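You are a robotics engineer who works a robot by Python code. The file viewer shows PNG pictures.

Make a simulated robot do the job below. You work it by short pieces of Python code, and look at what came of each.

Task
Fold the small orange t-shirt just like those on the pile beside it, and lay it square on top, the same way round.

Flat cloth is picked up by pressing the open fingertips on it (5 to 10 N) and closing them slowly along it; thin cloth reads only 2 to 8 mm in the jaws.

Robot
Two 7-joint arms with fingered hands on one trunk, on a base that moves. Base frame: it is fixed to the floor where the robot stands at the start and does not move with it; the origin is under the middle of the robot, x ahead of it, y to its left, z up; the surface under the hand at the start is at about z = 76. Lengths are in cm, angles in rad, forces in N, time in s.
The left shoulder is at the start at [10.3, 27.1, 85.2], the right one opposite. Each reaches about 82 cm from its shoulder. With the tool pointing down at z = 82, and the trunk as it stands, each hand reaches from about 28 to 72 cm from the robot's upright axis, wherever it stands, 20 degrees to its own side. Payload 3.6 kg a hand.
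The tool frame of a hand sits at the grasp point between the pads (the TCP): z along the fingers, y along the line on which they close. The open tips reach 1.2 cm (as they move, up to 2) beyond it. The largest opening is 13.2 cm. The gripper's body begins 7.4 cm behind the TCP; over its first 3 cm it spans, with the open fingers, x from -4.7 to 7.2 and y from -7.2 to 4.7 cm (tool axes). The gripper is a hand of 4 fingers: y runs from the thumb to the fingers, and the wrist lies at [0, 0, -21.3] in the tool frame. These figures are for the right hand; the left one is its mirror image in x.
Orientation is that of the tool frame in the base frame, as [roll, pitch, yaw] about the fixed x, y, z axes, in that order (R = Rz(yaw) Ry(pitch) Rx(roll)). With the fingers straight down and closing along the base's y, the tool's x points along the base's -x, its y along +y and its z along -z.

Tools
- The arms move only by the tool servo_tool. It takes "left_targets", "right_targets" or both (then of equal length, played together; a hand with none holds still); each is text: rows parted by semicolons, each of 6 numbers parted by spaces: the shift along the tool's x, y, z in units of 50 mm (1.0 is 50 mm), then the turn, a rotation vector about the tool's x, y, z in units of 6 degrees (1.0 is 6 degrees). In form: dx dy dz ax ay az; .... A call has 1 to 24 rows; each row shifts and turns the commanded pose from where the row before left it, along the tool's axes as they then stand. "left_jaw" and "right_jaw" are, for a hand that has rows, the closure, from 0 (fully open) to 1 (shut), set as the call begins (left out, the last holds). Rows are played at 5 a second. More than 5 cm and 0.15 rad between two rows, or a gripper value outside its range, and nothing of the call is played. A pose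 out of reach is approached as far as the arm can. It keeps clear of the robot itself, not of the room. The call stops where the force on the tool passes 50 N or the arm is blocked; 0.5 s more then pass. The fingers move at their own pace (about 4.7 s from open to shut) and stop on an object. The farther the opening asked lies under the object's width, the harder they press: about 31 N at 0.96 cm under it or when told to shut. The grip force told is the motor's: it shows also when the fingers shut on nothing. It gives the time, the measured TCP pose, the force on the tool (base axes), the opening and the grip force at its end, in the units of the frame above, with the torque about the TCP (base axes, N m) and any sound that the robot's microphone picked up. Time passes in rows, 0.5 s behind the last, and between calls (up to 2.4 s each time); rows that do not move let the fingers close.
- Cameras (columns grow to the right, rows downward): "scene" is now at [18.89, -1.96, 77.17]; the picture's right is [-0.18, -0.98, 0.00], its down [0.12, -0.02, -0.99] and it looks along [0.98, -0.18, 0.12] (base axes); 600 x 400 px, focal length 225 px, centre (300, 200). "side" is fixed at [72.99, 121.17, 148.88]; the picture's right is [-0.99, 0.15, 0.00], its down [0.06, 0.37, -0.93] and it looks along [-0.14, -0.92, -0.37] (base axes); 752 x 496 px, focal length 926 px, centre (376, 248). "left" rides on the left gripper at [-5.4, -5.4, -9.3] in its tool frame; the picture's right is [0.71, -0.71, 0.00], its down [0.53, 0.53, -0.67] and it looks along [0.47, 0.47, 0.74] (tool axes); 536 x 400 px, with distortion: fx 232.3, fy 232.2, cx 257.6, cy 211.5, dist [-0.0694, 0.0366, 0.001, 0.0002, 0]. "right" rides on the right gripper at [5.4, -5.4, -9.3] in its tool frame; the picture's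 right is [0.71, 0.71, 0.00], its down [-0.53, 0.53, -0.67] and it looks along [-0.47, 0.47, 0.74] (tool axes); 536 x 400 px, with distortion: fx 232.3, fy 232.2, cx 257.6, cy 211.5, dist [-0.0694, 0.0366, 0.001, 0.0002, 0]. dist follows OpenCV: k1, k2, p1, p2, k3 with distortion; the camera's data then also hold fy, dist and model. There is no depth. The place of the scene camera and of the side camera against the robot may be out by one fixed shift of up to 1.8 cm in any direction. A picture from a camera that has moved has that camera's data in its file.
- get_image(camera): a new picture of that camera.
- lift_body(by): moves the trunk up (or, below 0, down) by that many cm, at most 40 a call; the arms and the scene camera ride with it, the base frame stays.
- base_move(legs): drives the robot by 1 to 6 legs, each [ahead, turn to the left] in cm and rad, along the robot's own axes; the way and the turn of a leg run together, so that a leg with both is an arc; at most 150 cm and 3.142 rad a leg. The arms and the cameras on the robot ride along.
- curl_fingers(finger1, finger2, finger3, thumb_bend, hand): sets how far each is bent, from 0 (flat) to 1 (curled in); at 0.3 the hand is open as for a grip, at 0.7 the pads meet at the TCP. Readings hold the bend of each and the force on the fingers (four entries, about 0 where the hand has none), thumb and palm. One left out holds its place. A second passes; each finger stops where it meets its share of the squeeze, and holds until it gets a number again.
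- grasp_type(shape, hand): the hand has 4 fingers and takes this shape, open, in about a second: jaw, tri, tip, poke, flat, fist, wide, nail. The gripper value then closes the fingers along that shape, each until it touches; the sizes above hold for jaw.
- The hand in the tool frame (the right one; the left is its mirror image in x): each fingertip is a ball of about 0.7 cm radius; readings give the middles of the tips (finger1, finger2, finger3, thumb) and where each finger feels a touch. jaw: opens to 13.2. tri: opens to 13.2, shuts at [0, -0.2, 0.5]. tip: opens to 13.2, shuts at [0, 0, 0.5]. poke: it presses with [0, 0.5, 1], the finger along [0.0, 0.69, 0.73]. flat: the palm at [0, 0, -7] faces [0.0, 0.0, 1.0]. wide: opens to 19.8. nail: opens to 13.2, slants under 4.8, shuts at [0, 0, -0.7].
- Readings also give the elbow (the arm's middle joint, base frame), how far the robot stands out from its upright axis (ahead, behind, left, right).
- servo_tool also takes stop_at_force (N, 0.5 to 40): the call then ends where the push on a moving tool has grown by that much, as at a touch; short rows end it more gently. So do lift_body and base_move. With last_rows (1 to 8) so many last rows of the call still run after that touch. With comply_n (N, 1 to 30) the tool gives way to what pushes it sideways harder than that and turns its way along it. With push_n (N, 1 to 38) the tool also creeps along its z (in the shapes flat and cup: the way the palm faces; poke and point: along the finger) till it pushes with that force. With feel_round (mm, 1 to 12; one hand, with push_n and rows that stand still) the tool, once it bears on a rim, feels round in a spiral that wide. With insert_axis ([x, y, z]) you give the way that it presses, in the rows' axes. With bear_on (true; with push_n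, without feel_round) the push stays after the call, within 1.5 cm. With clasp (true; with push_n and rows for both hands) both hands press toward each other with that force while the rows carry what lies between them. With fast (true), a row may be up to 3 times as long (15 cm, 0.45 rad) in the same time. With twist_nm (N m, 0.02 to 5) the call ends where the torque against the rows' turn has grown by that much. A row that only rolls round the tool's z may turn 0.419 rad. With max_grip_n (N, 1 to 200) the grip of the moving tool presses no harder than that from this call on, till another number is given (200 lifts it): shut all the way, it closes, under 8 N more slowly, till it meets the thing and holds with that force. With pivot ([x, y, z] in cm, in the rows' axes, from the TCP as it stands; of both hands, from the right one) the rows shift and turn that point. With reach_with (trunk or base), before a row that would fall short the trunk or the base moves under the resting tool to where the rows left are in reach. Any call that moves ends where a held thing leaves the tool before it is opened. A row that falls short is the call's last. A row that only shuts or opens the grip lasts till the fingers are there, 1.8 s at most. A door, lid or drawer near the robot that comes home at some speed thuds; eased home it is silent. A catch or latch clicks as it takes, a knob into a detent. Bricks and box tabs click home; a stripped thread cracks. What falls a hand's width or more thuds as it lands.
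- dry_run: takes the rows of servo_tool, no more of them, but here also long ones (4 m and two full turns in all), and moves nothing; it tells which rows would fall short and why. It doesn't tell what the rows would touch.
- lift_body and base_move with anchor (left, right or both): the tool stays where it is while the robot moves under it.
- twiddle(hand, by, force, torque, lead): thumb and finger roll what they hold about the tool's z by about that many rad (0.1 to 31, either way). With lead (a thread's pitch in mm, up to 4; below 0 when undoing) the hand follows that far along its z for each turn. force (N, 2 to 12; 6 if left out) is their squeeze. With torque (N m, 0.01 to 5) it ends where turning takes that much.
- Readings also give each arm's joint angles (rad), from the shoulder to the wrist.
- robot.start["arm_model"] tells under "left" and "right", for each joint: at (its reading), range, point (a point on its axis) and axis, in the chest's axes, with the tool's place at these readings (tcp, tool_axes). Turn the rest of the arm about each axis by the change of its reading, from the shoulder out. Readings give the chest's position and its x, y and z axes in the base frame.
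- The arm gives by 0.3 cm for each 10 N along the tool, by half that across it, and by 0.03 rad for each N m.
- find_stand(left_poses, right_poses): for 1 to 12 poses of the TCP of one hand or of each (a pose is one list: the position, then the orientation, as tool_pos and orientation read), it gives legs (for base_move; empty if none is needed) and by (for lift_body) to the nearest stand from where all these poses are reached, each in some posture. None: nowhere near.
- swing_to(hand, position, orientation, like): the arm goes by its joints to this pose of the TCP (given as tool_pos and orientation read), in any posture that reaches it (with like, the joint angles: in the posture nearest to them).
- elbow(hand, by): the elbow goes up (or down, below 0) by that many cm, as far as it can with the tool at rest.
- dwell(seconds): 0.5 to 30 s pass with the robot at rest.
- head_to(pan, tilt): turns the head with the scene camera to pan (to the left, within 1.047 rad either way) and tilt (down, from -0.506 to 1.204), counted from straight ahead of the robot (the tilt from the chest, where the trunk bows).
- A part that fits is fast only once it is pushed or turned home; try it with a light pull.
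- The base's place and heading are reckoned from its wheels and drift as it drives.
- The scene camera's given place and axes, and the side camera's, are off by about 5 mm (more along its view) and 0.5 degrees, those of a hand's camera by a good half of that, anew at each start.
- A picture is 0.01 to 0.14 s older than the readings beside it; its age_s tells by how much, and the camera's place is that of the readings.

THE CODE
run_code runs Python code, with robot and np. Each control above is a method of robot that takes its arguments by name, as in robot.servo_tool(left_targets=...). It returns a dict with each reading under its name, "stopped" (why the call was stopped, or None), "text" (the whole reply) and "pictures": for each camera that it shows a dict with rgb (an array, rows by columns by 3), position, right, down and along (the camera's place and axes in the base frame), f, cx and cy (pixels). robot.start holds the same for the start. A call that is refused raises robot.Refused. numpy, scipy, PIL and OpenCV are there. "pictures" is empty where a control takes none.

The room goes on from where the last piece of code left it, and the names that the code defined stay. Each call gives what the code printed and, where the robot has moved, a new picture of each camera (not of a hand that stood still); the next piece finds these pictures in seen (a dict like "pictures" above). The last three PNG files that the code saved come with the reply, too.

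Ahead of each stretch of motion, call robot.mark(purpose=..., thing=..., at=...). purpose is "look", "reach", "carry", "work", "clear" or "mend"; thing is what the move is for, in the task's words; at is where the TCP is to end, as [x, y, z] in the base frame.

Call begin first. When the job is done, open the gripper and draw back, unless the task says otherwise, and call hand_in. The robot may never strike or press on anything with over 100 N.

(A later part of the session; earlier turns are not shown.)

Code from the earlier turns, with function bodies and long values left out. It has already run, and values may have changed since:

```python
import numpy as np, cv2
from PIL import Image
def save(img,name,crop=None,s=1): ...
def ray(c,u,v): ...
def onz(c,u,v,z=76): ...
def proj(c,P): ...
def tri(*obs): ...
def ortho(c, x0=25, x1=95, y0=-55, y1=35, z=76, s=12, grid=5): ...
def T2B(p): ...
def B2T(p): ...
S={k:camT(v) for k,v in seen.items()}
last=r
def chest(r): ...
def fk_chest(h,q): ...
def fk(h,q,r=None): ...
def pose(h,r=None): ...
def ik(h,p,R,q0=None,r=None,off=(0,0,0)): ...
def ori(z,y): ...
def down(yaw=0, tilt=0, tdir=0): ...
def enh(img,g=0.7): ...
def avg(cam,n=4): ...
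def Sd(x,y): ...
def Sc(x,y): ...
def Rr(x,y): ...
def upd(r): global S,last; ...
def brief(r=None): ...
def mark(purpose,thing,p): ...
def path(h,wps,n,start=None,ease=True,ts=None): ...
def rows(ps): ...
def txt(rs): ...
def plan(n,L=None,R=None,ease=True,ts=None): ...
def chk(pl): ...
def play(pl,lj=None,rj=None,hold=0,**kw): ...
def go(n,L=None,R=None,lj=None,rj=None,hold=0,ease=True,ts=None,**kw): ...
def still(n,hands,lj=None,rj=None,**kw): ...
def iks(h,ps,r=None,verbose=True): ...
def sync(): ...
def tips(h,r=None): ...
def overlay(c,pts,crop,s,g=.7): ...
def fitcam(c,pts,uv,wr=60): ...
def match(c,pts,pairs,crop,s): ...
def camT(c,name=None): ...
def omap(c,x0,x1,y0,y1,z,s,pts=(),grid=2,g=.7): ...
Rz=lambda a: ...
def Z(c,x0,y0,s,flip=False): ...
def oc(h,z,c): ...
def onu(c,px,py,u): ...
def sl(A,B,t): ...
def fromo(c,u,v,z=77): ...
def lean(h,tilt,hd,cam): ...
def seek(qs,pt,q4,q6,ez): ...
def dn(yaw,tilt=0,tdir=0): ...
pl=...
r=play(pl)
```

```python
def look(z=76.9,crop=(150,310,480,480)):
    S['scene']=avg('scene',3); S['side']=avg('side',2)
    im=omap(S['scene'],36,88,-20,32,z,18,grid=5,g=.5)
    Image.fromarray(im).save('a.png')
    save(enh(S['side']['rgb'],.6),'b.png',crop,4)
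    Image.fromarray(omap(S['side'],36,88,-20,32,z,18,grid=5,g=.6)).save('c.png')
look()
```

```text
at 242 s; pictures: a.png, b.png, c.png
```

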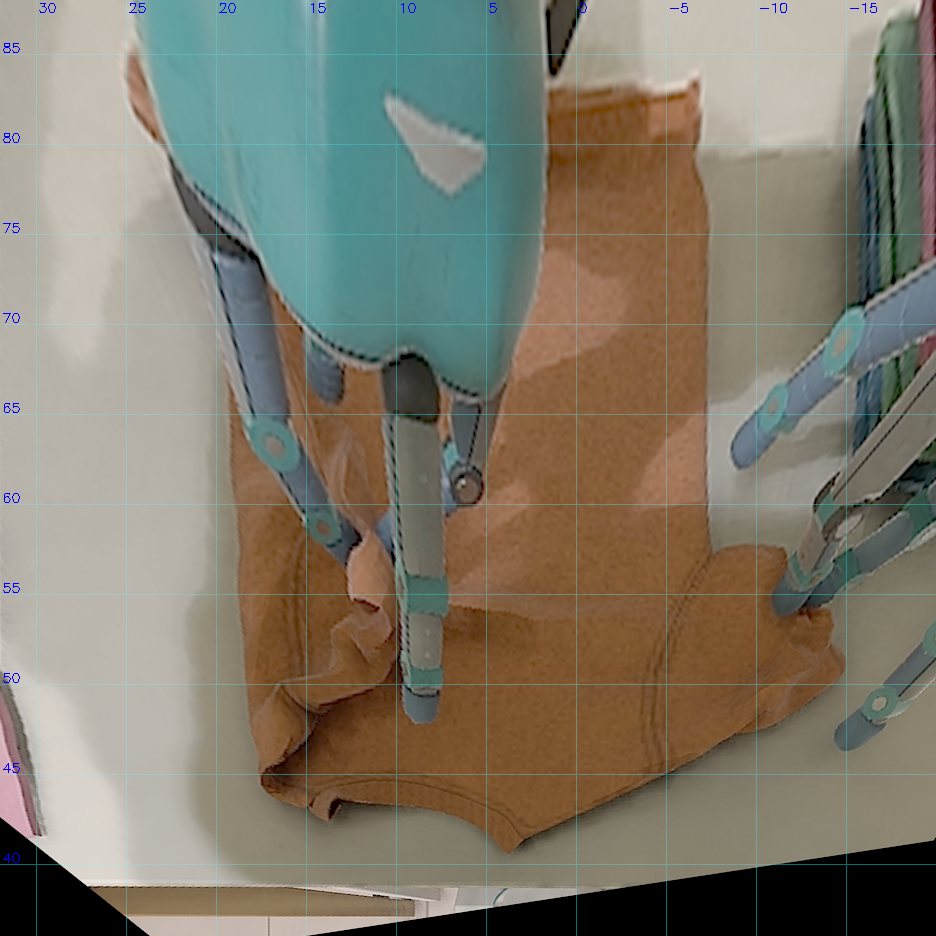

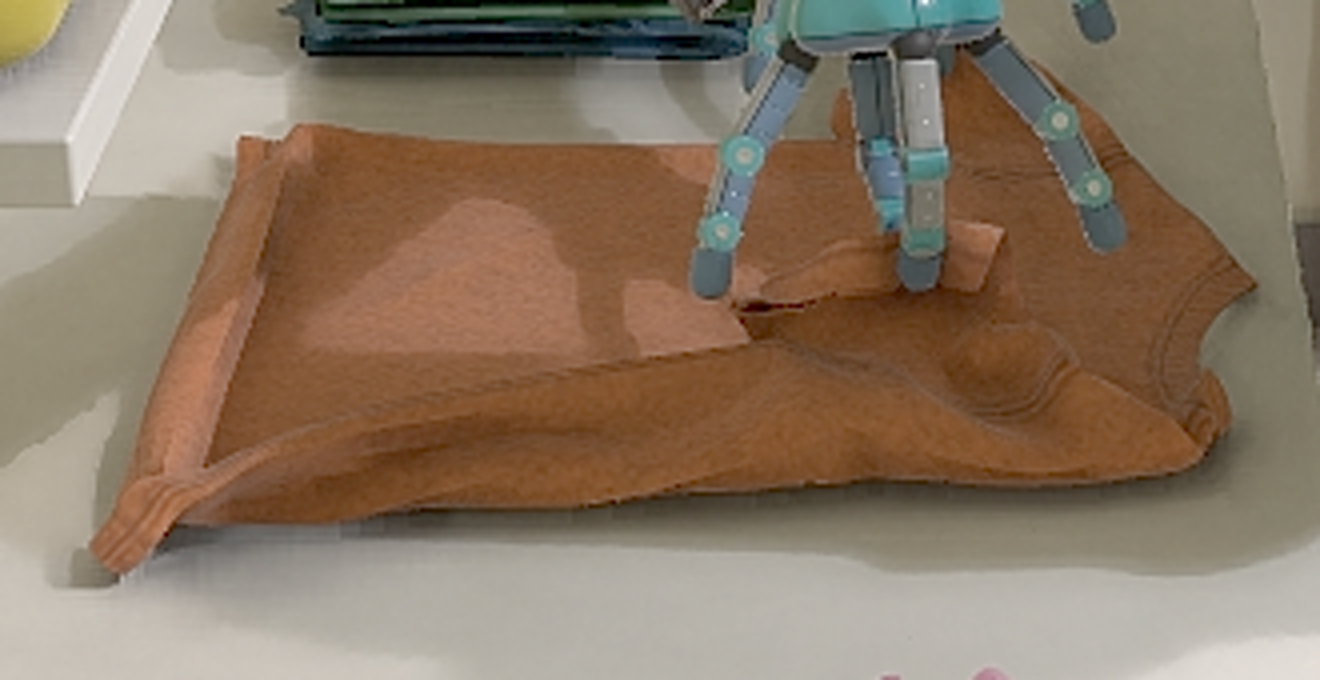

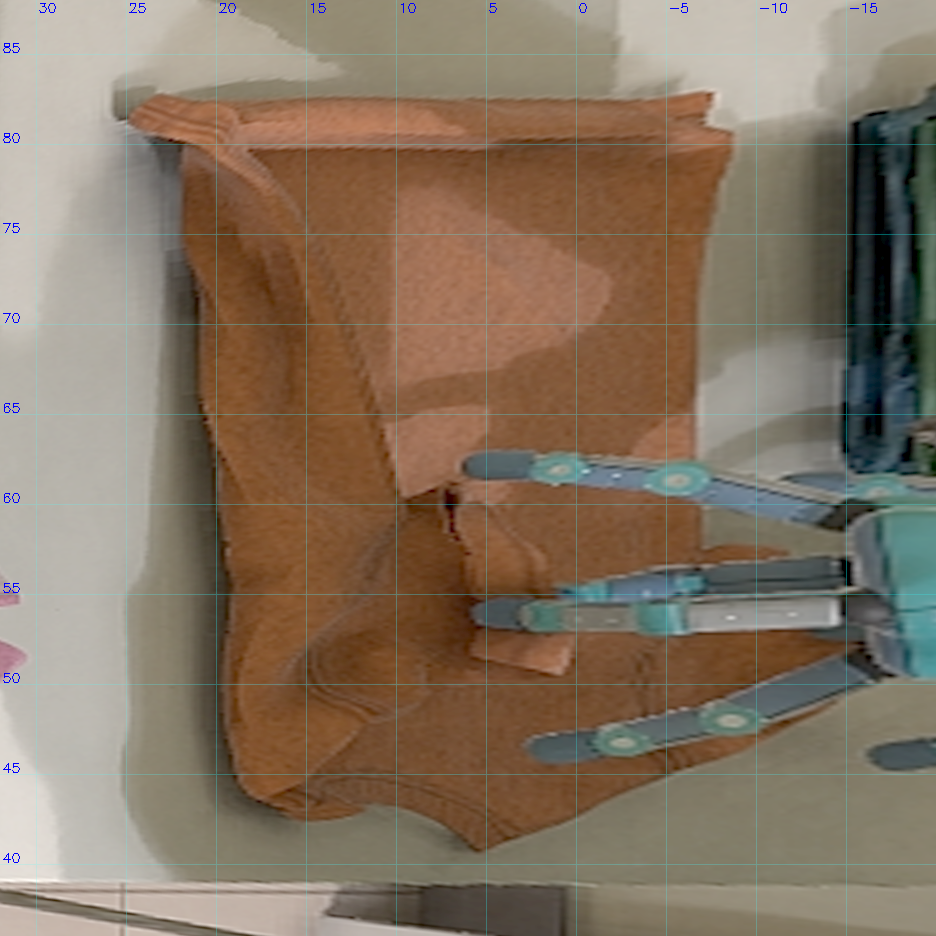

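```python
mark('work','fold the left side of the orange t-shirt in',[52.3,7.3,79.8])
r=go(5,L=[([52.4,7.4,80.0],dn(18,30,106))])
mark('clear','left sleeve of the orange t-shirt',[52,5,86])
r=go(4,L=[([52.3,6.6,80.4],None)],lj=0.72)
r=go(10,L=[([52.3,4.8,83.5],None),([55,9,90],dn(10,15,100)),([62,18,92],dn(0,0,0))])
look()
```

```text
t=243.2 stopped=None
 left p=[52.43  7.42 80.06] z=[-0.14  0.48 -0.86] y=[-0.27  0.82  0.5 ] F=[-0.2 -0.  -0.3] open=0.00 grip=20.2 ff=[0.0, 0.0, 0.1, 0.0, 0.0, 0.0]
 right p=[ 54.06 -11.07  79.39] z=[-0.13  0.36 -0.93] y=[ 0.32 -0.87 -0.38] F=[ 0.8  0.  -0.4] open=0.00 grip=20.4 ff=[0.0, 0.0, 0.0, 0.1, 0.0, 0.1]
t=244.4 stopped=None
 left p=[52.35  6.54 80.4 ] z=[-0.14  0.48 -0.86] y=[-0.27  0.82  0.5 ] F=[-0.   0.2 -0.6] open=3.94 grip=0.0 ff=[0.0, 0.0, 0.1, 0.1, 0.0, 0.1]
 right p=[ 54.06 -11.08  79.39] z=[-0.13  0.36 -0.93] y=[ 0.32 -0.87 -0.38] F=[ 0.8  0.1 -0.4] open=0.00 grip=19.4 ff=[0.0, 0.1, 0.0, 0.0, 0.0, 0.1]
t=247.0 stopped=None
 left p=[62.07 18.04 92.06] z=[ 0. -0. -1.] y=[ 0.  1. -0.] F=[-0.3  0.2 -0.5] open=3.89 grip=0.0 ff=[0.0, 0.1, 0.0, 0.1, 0.0, 0.0]
 right p=[ 54.07 -11.08  79.39] z=[-0.13  0.36 -0.93] y=[ 0.32 -0.87 -0.38] F=[ 0.5  0.1 -0.4] open=0.00 grip=19.9 ff=[0.0, 0.0, 0.1, 0.0, 0.0, 0.0]
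at 247 s; pictures: scene, left, side, a.png, b.png, c.png
```

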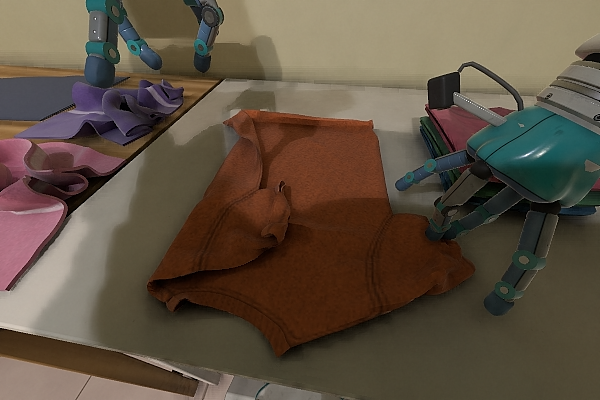

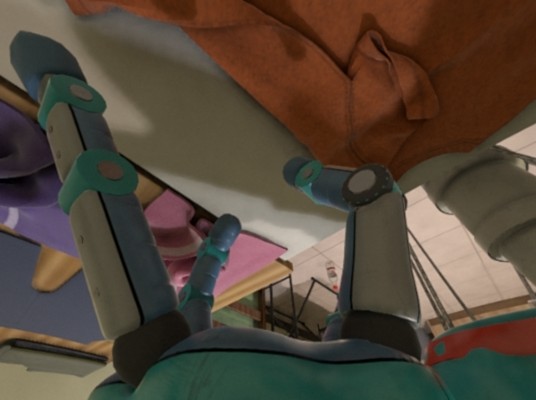

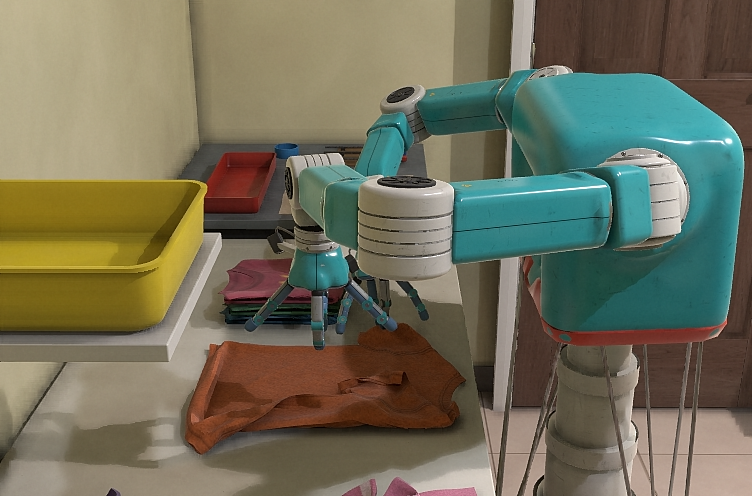

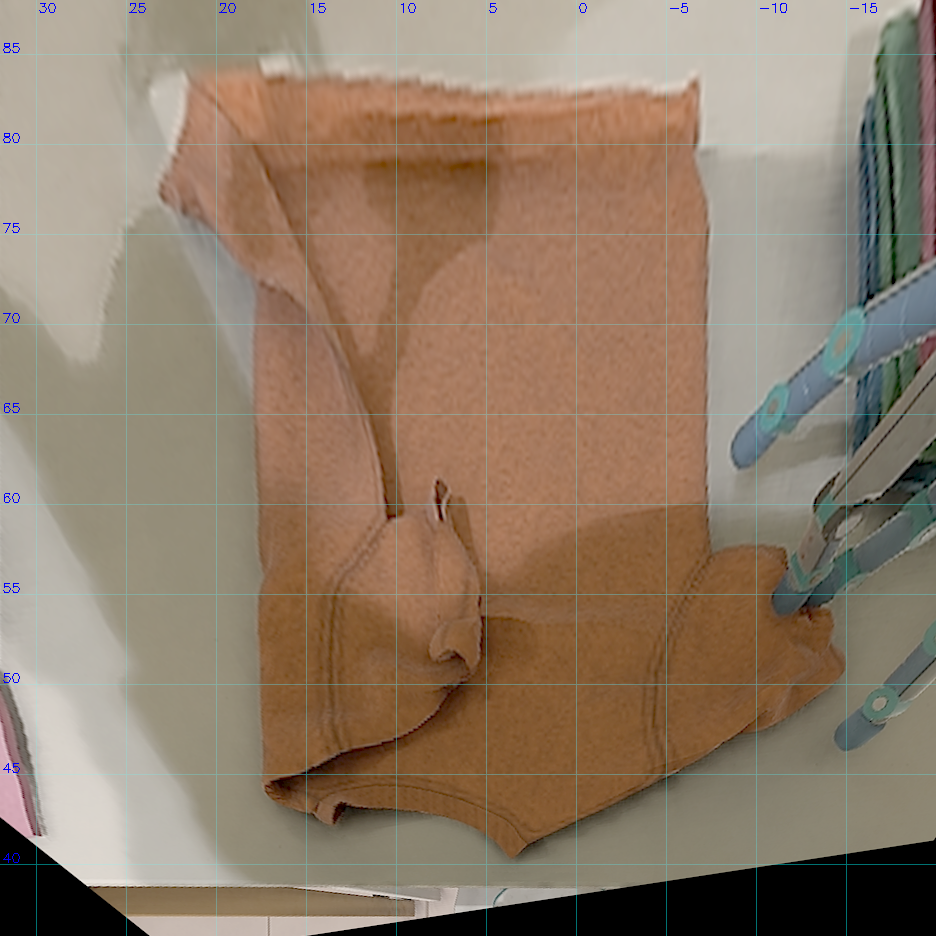

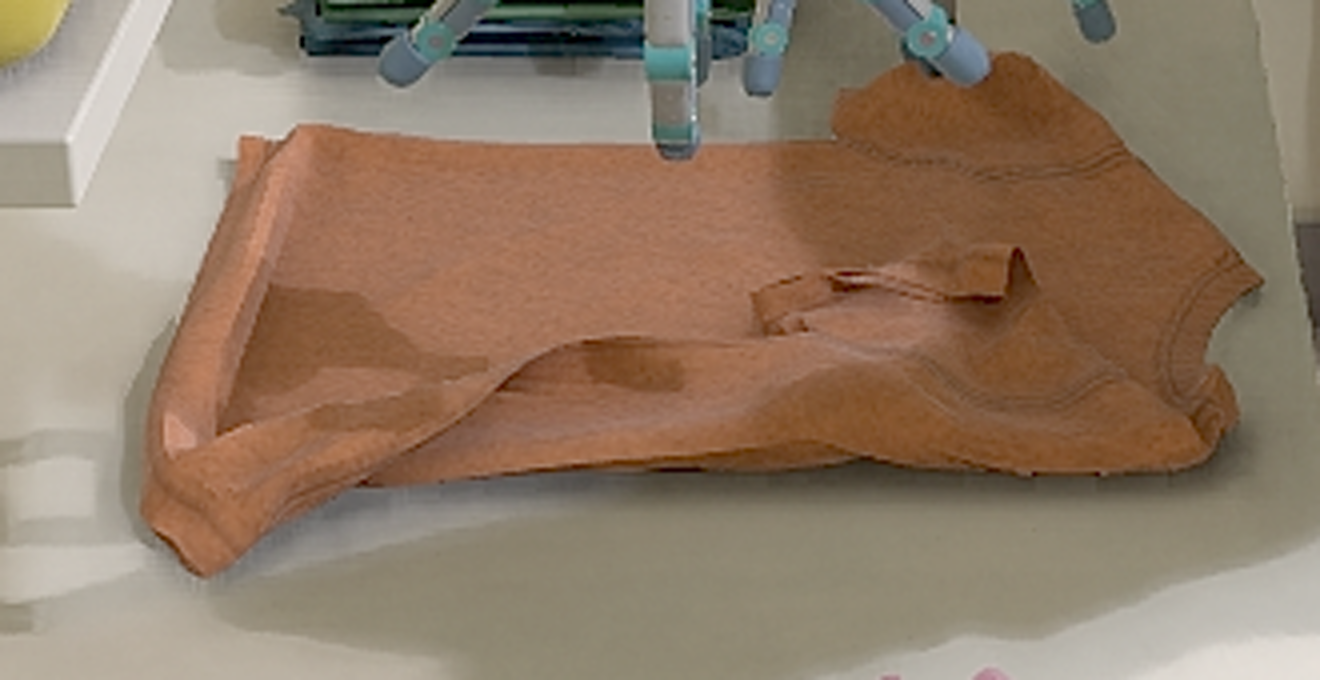

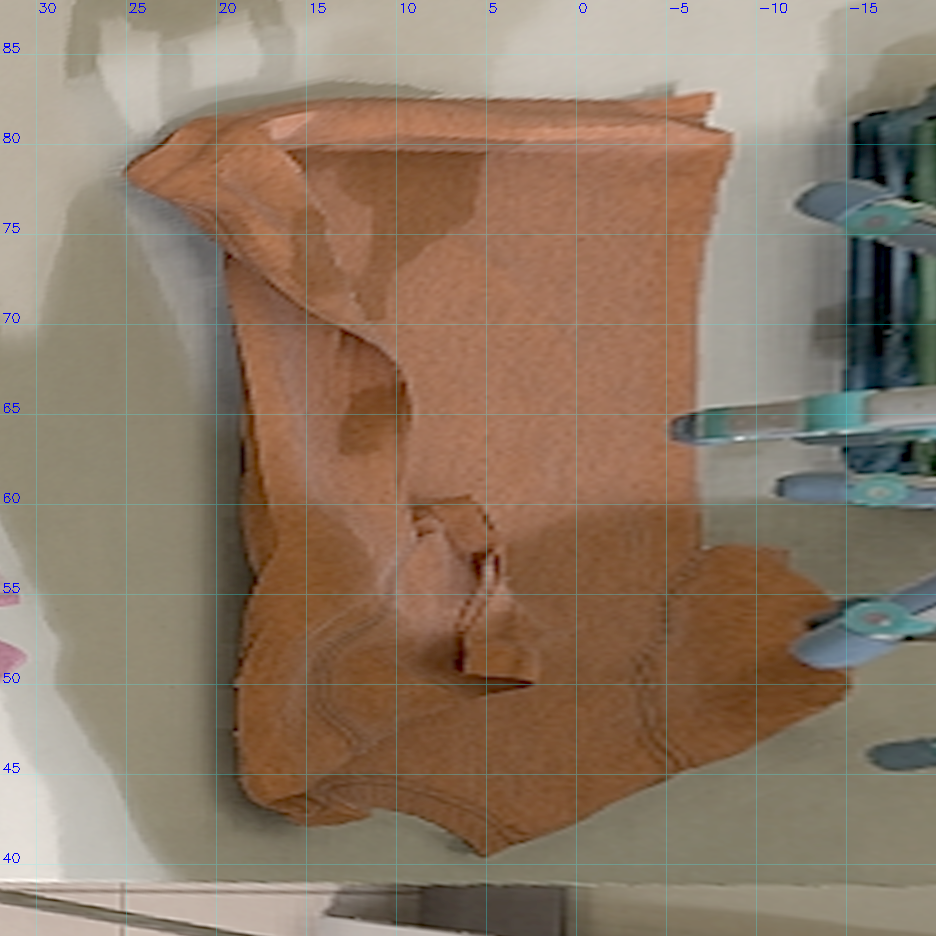

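```python
mark('reach','left hem corner of the orange t-shirt',[76,20.5,83])
pl=plan(10,L=[([71,19,87],dn(35)),([76,20.3,83],dn(48))]); chk(pl)
qs,_=iks('left',pl['left'][::2])
def shelf_clear(q):
    pts=fk('left',q)[2]; a,b=pts[3],pts[5]; d=[]
    for t in np.linspace(0,1,21):
        p=a+(b-a)*t; d.append(np.linalg.norm(p-np.clip(p,[71,34,110],[105,62,119.5])))
    return round(min(d),1)
print([shelf_clear(q) for q in qs])
r=play(pl,lj=0.66); print(shelf_clear(last['left_joint angles']))
S['left']=avg('left',2)
Image.fromarray(omap(S['left'],64,88,8,32,76.8,32,tips('left'),g=.6)).save('a.png')
```

```text
left n 10 max step cm 2.30 rad 0.105
every row is in reach
left fingertips at the last pose, as now bent (base frame): [[85.5, 13.8, 83.8], [76.6, 9.9, 82.5], [70.8, 1.9, 83.8], [79.8, 5.9, 82.5]]
left max err 0.00 q end [ 1.4   0.66 -1.43  1.19 -1.56  1.34  0.07]
[np.float64(14.2), np.float64(13.4), np.float64(11.9), np.float64(10.0), np.float64(8.4), np.float64(7.8)]
t=250.1 stopped=None
 left p=[75.95 20.23 82.93] z=[-0. -0. -1.] y=[-0.74  0.67  0.  ] F=[-0.4 -0.1 -0.5] open=4.66 grip=0.0 ff=[0.0, 0.0, 0.0, 0.0, 0.0, 0.0]
 right p=[ 54.08 -11.08  79.38] z=[-0.13  0.36 -0.93] y=[ 0.32 -0.87 -0.38] F=[ 0.6 -0.  -0.3] open=0.00 grip=19.9 ff=[0.0, 0.0, 0.0, 0.0, 0.0, 0.0]
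7.8
at 250 s; pictures: scene, left, side, a.png
```

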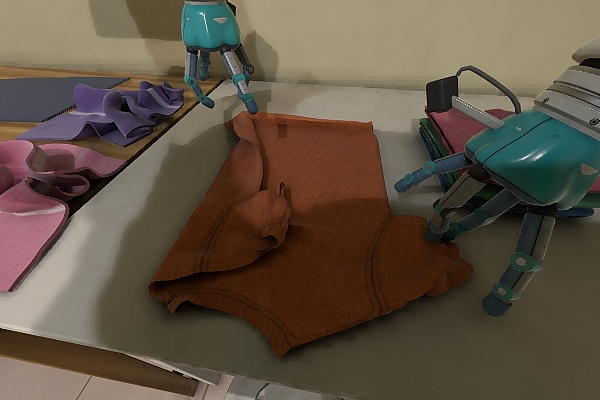

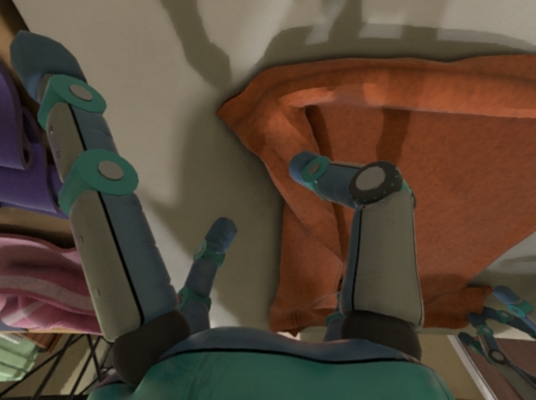

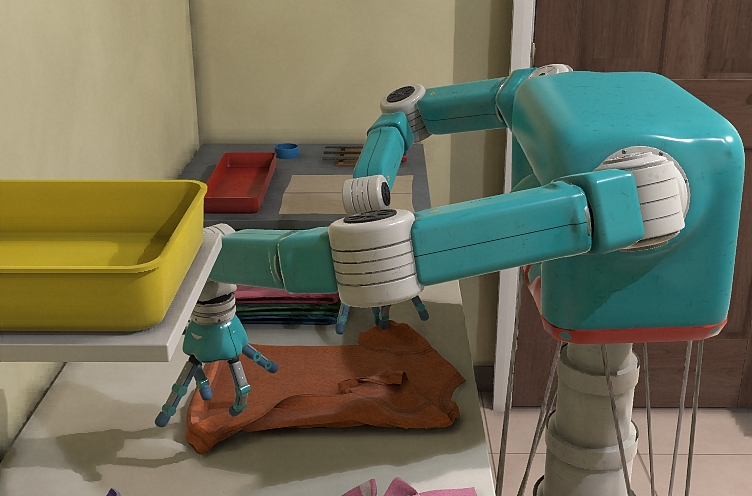

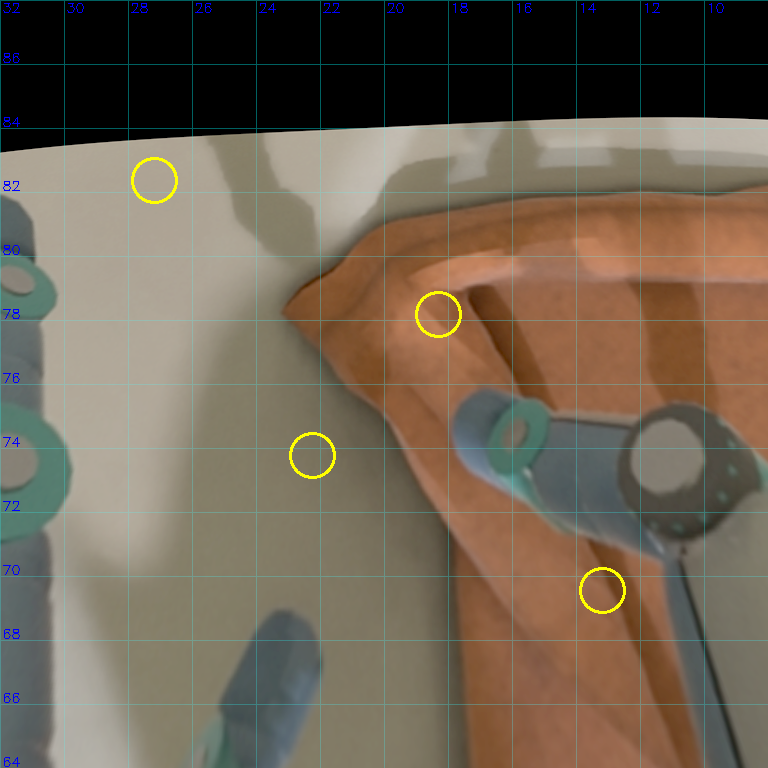

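```python
r=upd(robot.base_move(legs=[[3.5,0]],anchor='both')); print(r['robot x, y, heading'],r['stopped'])
r=go(7,L=[([77.1,21.1,80],None),([77.25,21.15,77.6],None)],lj=0.77,hold=1)
print(tips('left').round(1))
mark('work','pinch the left hem corner of the orange t-shirt',[77.25,21.15,77.5])
r=still(8,('left',),lj=1,push_n=5,max_grip_n=7)
r=still(2,('left',),lj=1,max_grip_n=20)
print(r['left_fingertips'])
```

```text
[22.92, -2.49, -0.165] None
t=253.4 stopped=None
 left p=[77.27 21.18 77.56] z=[-0. -0. -1.] y=[-0.74  0.67  0.  ] F=[-0.4  0.  -0.1] open=3.07 grip=0.0 ff=[0.0, 0.0, 0.0, 0.0, 0.0, 0.1]
 right p=[ 53.9  -11.11  79.41] z=[-0.13  0.35 -0.93] y=[ 0.32 -0.87 -0.38] F=[ 0.8  0.2 -0.1] open=0.00 grip=19.9 ff=[0.1, 0.0, 0.0, 0.0, 0.0, 0.0]
[[83.7 28.3 78.5]
 [75.6 22.7 77.1]
 [70.9 14.2 78.4]
 [78.9 19.7 77. ]]
t=256.9 stopped=None
 left p=[77.33 21.08 77.63] z=[-0. -0. -1.] y=[-0.74  0.67 -0.  ] F=[-1.   1.3  4.7] open=0.00 grip=7.6 ff=[0.0, 0.0, 0.0, 0.0, 0.0, 0.1]
 right p=[ 53.86 -11.11  79.43] z=[-0.13  0.35 -0.93] y=[ 0.32 -0.87 -0.38] F=[ 0.8  0.2 -0.1] open=0.00 grip=19.8 ff=[0.1, 0.0, 0.1, 0.0, 0.0, 0.0]
t=257.8 stopped=None
 left p=[77.29 21.07 77.57] z=[-0. -0. -1.] y=[-0.74  0.67 -0.  ] F=[-0.5  0.   3.9] open=0.00 grip=19.9 ff=[0.0, 0.1, 0.0, 0.0, 0.0, 0.0]
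 right p=[ 53.87 -11.11  79.43] z=[-0.13  0.35 -0.93] y=[ 0.32 -0.87 -0.38] F=[ 0.7  0.2 -0.2] open=0.00 grip=20.0 ff=[0.0, 0.1, 0.1, 0.0, 0.0, 0.0]
[[-7.68, -0.05, 0.34], [-0.02, 0.15, 0.81], [7.83, -0.03, 0.28], [0.01, -0.71, 0.54]]
at 258 s; pictures: scene, left, side
```

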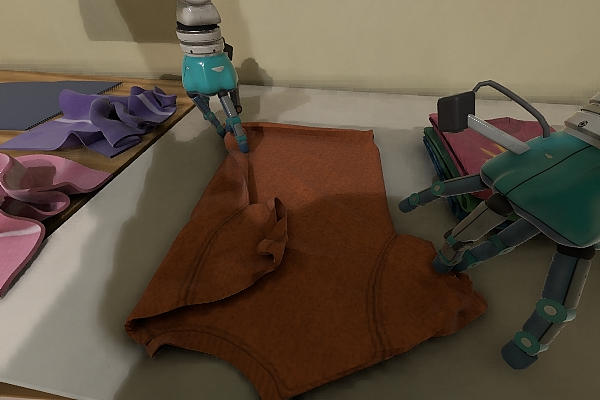

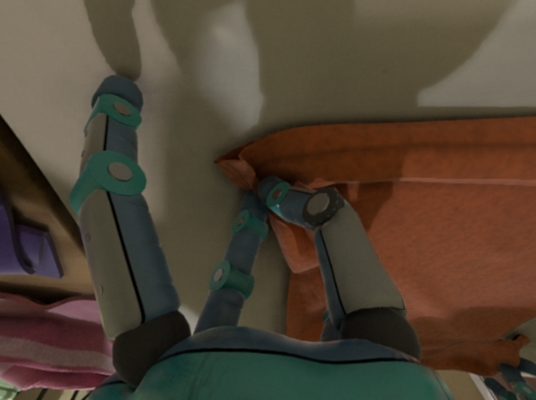

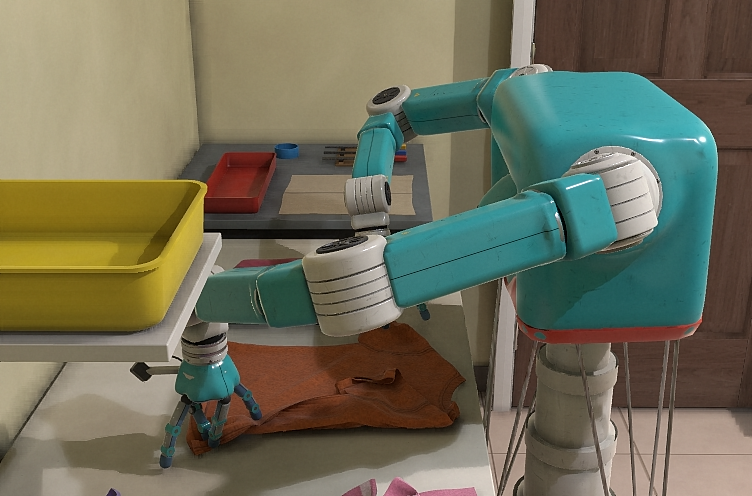

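```python
mark('work','fold the left hem corner of the orange t-shirt in',[81.3,13,80.3])
r=go(7,L=[([77.8,20.7,80],None),([79.3,18.3,82.3],dn(28,6,80))],hold=1)
print(r['left_fingertips'])
```

```text
t=259.9 stopped=None
 left p=[79.35 18.37 82.06] z=[ 0.02  0.1  -0.99] y=[-0.47  0.88  0.08] F=[-0.5  0.2 -0.4] open=0.00 grip=20.0 ff=[0.0, 0.1, 0.0, 0.1, 0.1, 0.0]
 right p=[ 53.9  -11.1   79.42] z=[-0.13  0.35 -0.93] y=[ 0.32 -0.87 -0.38] F=[ 0.7  0.1 -0.3] open=0.00 grip=20.1 ff=[0.1, 0.0, 0.0, 0.0, 0.1, 0.0]
[[-7.61, -0.07, 0.4], [-0.02, 0.15, 0.81], [7.49, 0.08, 0.4], [0.01, -0.71, 0.54]]
at 260 s; pictures: scene, left, side
```

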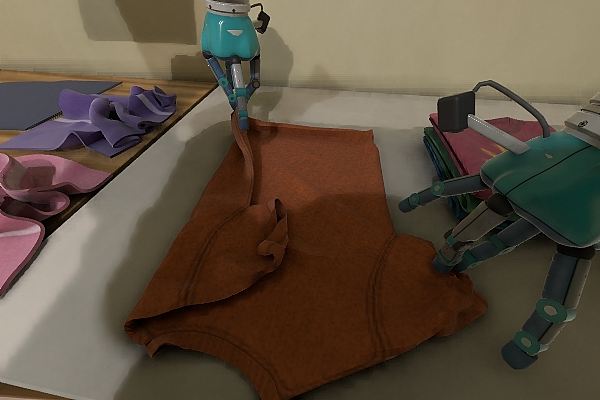

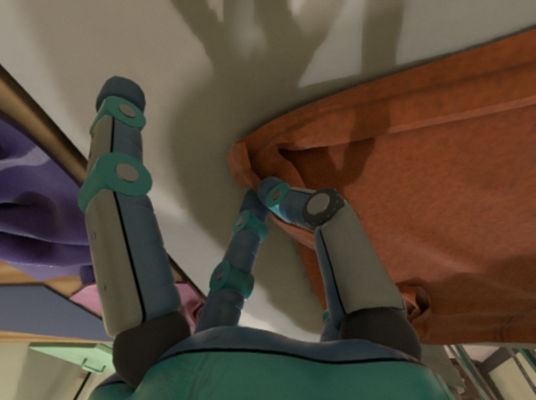

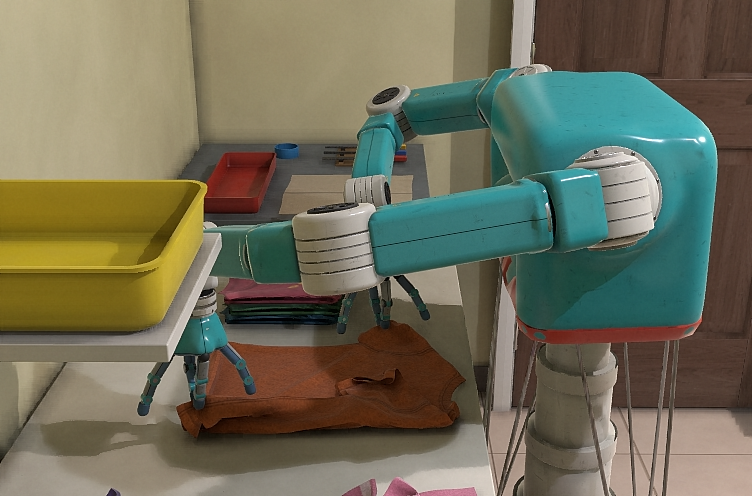

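```python
pl=plan(8,L=[([80.6,15,82],dn(12,15,72)),([81.2,12.2,80.2],dn(0,22,70))]); chk(pl)
r=play(pl)
look()
```

```text
left n 8 max step cm 1.08 rad 0.086
every row is in reach
left fingertips at the last pose, as now bent (base frame): [[89.5, -2.1, 80.8], [82.2, -0.5, 79.4], [74.8, 0.6, 78.8], [82.0, -1.3, 79.3]]
t=262.0 stopped=None
 left p=[81.1  12.17 80.16] z=[ 0.12  0.35 -0.93] y=[-0.03  0.94  0.35] F=[-0.5  0.6 -0.1] open=0.00 grip=20.2 ff=[0.1, 0.0, 0.0, 0.0, 0.1, 0.0]
 right p=[ 53.89 -11.09  79.42] z=[-0.13  0.35 -0.93] y=[ 0.32 -0.87 -0.38] F=[ 0.6  0.1 -0.3] open=0.00 grip=19.9 ff=[0.0, 0.1, 0.0, 0.0, 0.1, 0.0]
at 262 s; pictures: scene, left, side, a.png, b.png, c.png
```

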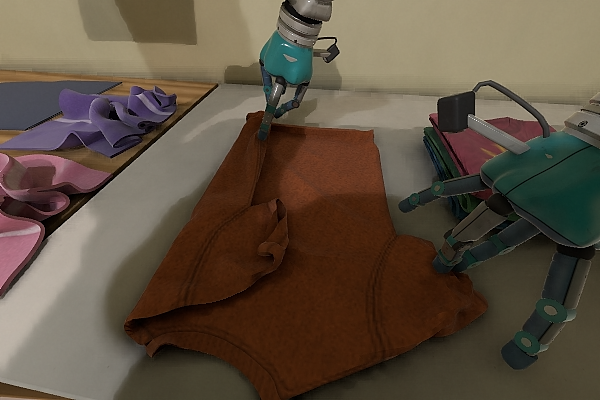

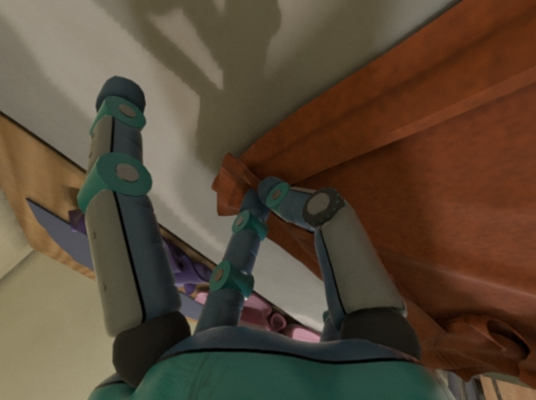

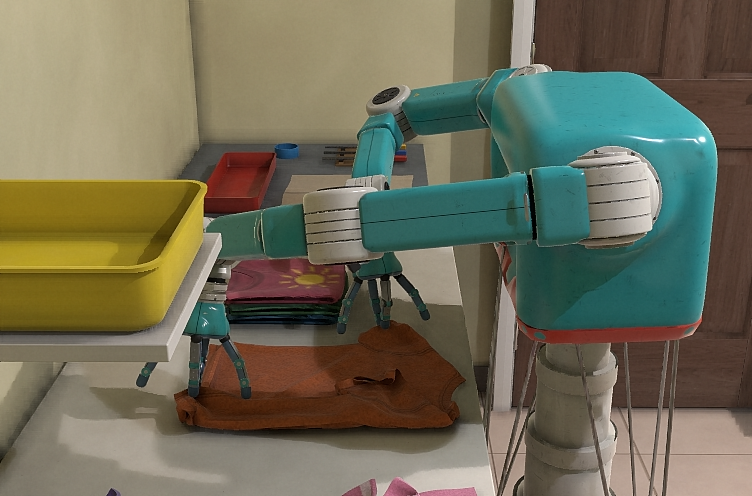

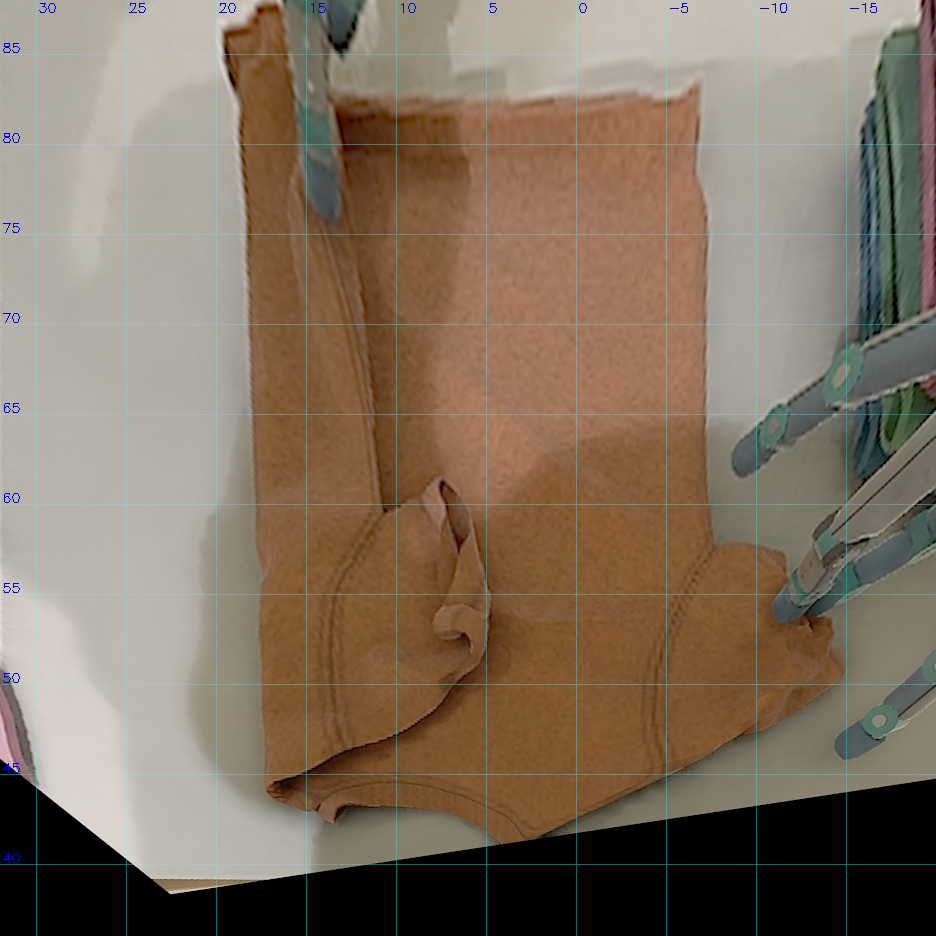

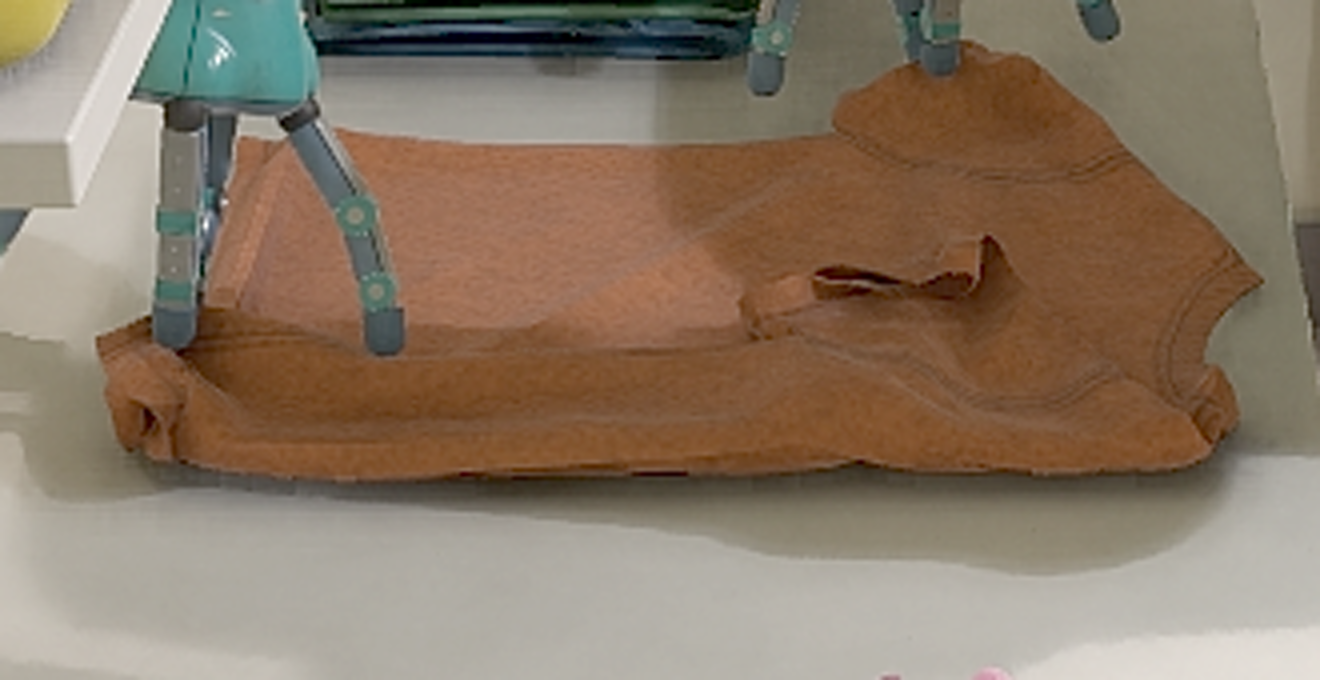

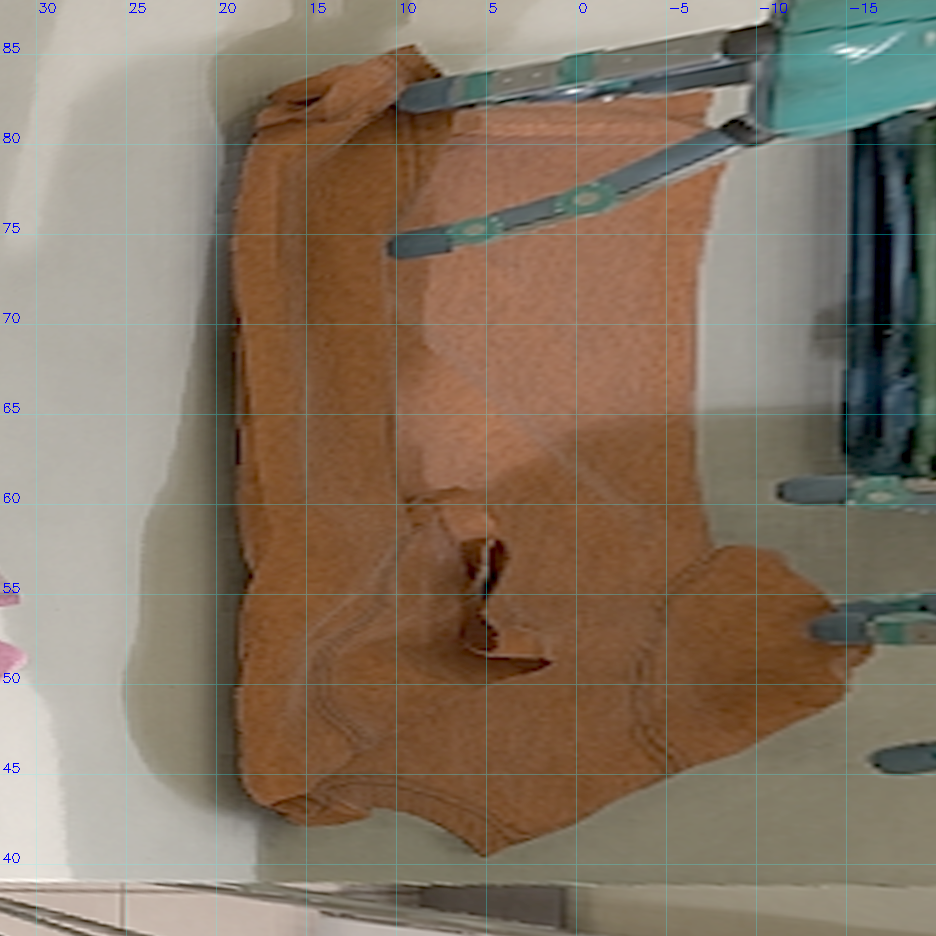

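```python
r=go(4,L=[([81.3,11.5,79.2],dn(0,24,78))])
mark('clear','left hem corner of the orange t-shirt',[72,17,86])
r=go(4,L=[([81.2,10.9,79.4],None)],lj=0.76)
r=go(9,L=[([80.4,10,82.5],None),([76,12,86],dn(0,12,70)),([70,19,87],dn(0))])
look()
```

```text
t=263.5 stopped=None
 left p=[81.33 11.52 79.19] z=[ 0.09  0.4  -0.91] y=[-0.02  0.92  0.4 ] F=[-0.3  0.2 -0.2] open=0.00 grip=20.3 ff=[0.0, 0.1, 0.0, 0.0, 0.1, 0.0]
 right p=[ 53.9  -11.1   79.42] z=[-0.13  0.35 -0.93] y=[ 0.32 -0.87 -0.38] F=[ 0.7  0.2 -0.4] open=0.00 grip=19.7 ff=[0.0, 0.0, 0.0, 0.0, 0.0, 0.1]
t=265.3 stopped=None
 left p=[81.21 10.92 79.4 ] z=[ 0.09  0.4  -0.91] y=[-0.02  0.92  0.4 ] F=[-0.1  0.5 -0.3] open=3.31 grip=0.0 ff=[0.0, 0.0, 0.0, 0.1, 0.0, 0.1]
 right p=[ 53.9  -11.1   79.41] z=[-0.13  0.35 -0.93] y=[ 0.32 -0.87 -0.38] F=[ 0.6  0.1 -0.2] open=0.00 grip=19.6 ff=[0.1, 0.0, 0.1, 0.0, 0.0, 0.0]
t=267.6 stopped=None
 left p=[69.97 18.92 87.07] z=[-0. -0. -1.] y=[-0.  1. -0.] F=[-0.5 -0.1 -0.2] open=3.31 grip=0.1 ff=[0.0, 0.1, 0.0, 0.0, 0.1, 0.1]
 right p=[ 53.9  -11.11  79.41] z=[-0.13  0.35 -0.93] y=[ 0.32 -0.87 -0.38] F=[ 0.7  0.1 -0.5] open=0.00 grip=20.2 ff=[0.1, 0.1, 0.0, 0.1, 0.0, 0.0]
at 268 s; pictures: scene, left, side, a.png, b.png, c.png
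```

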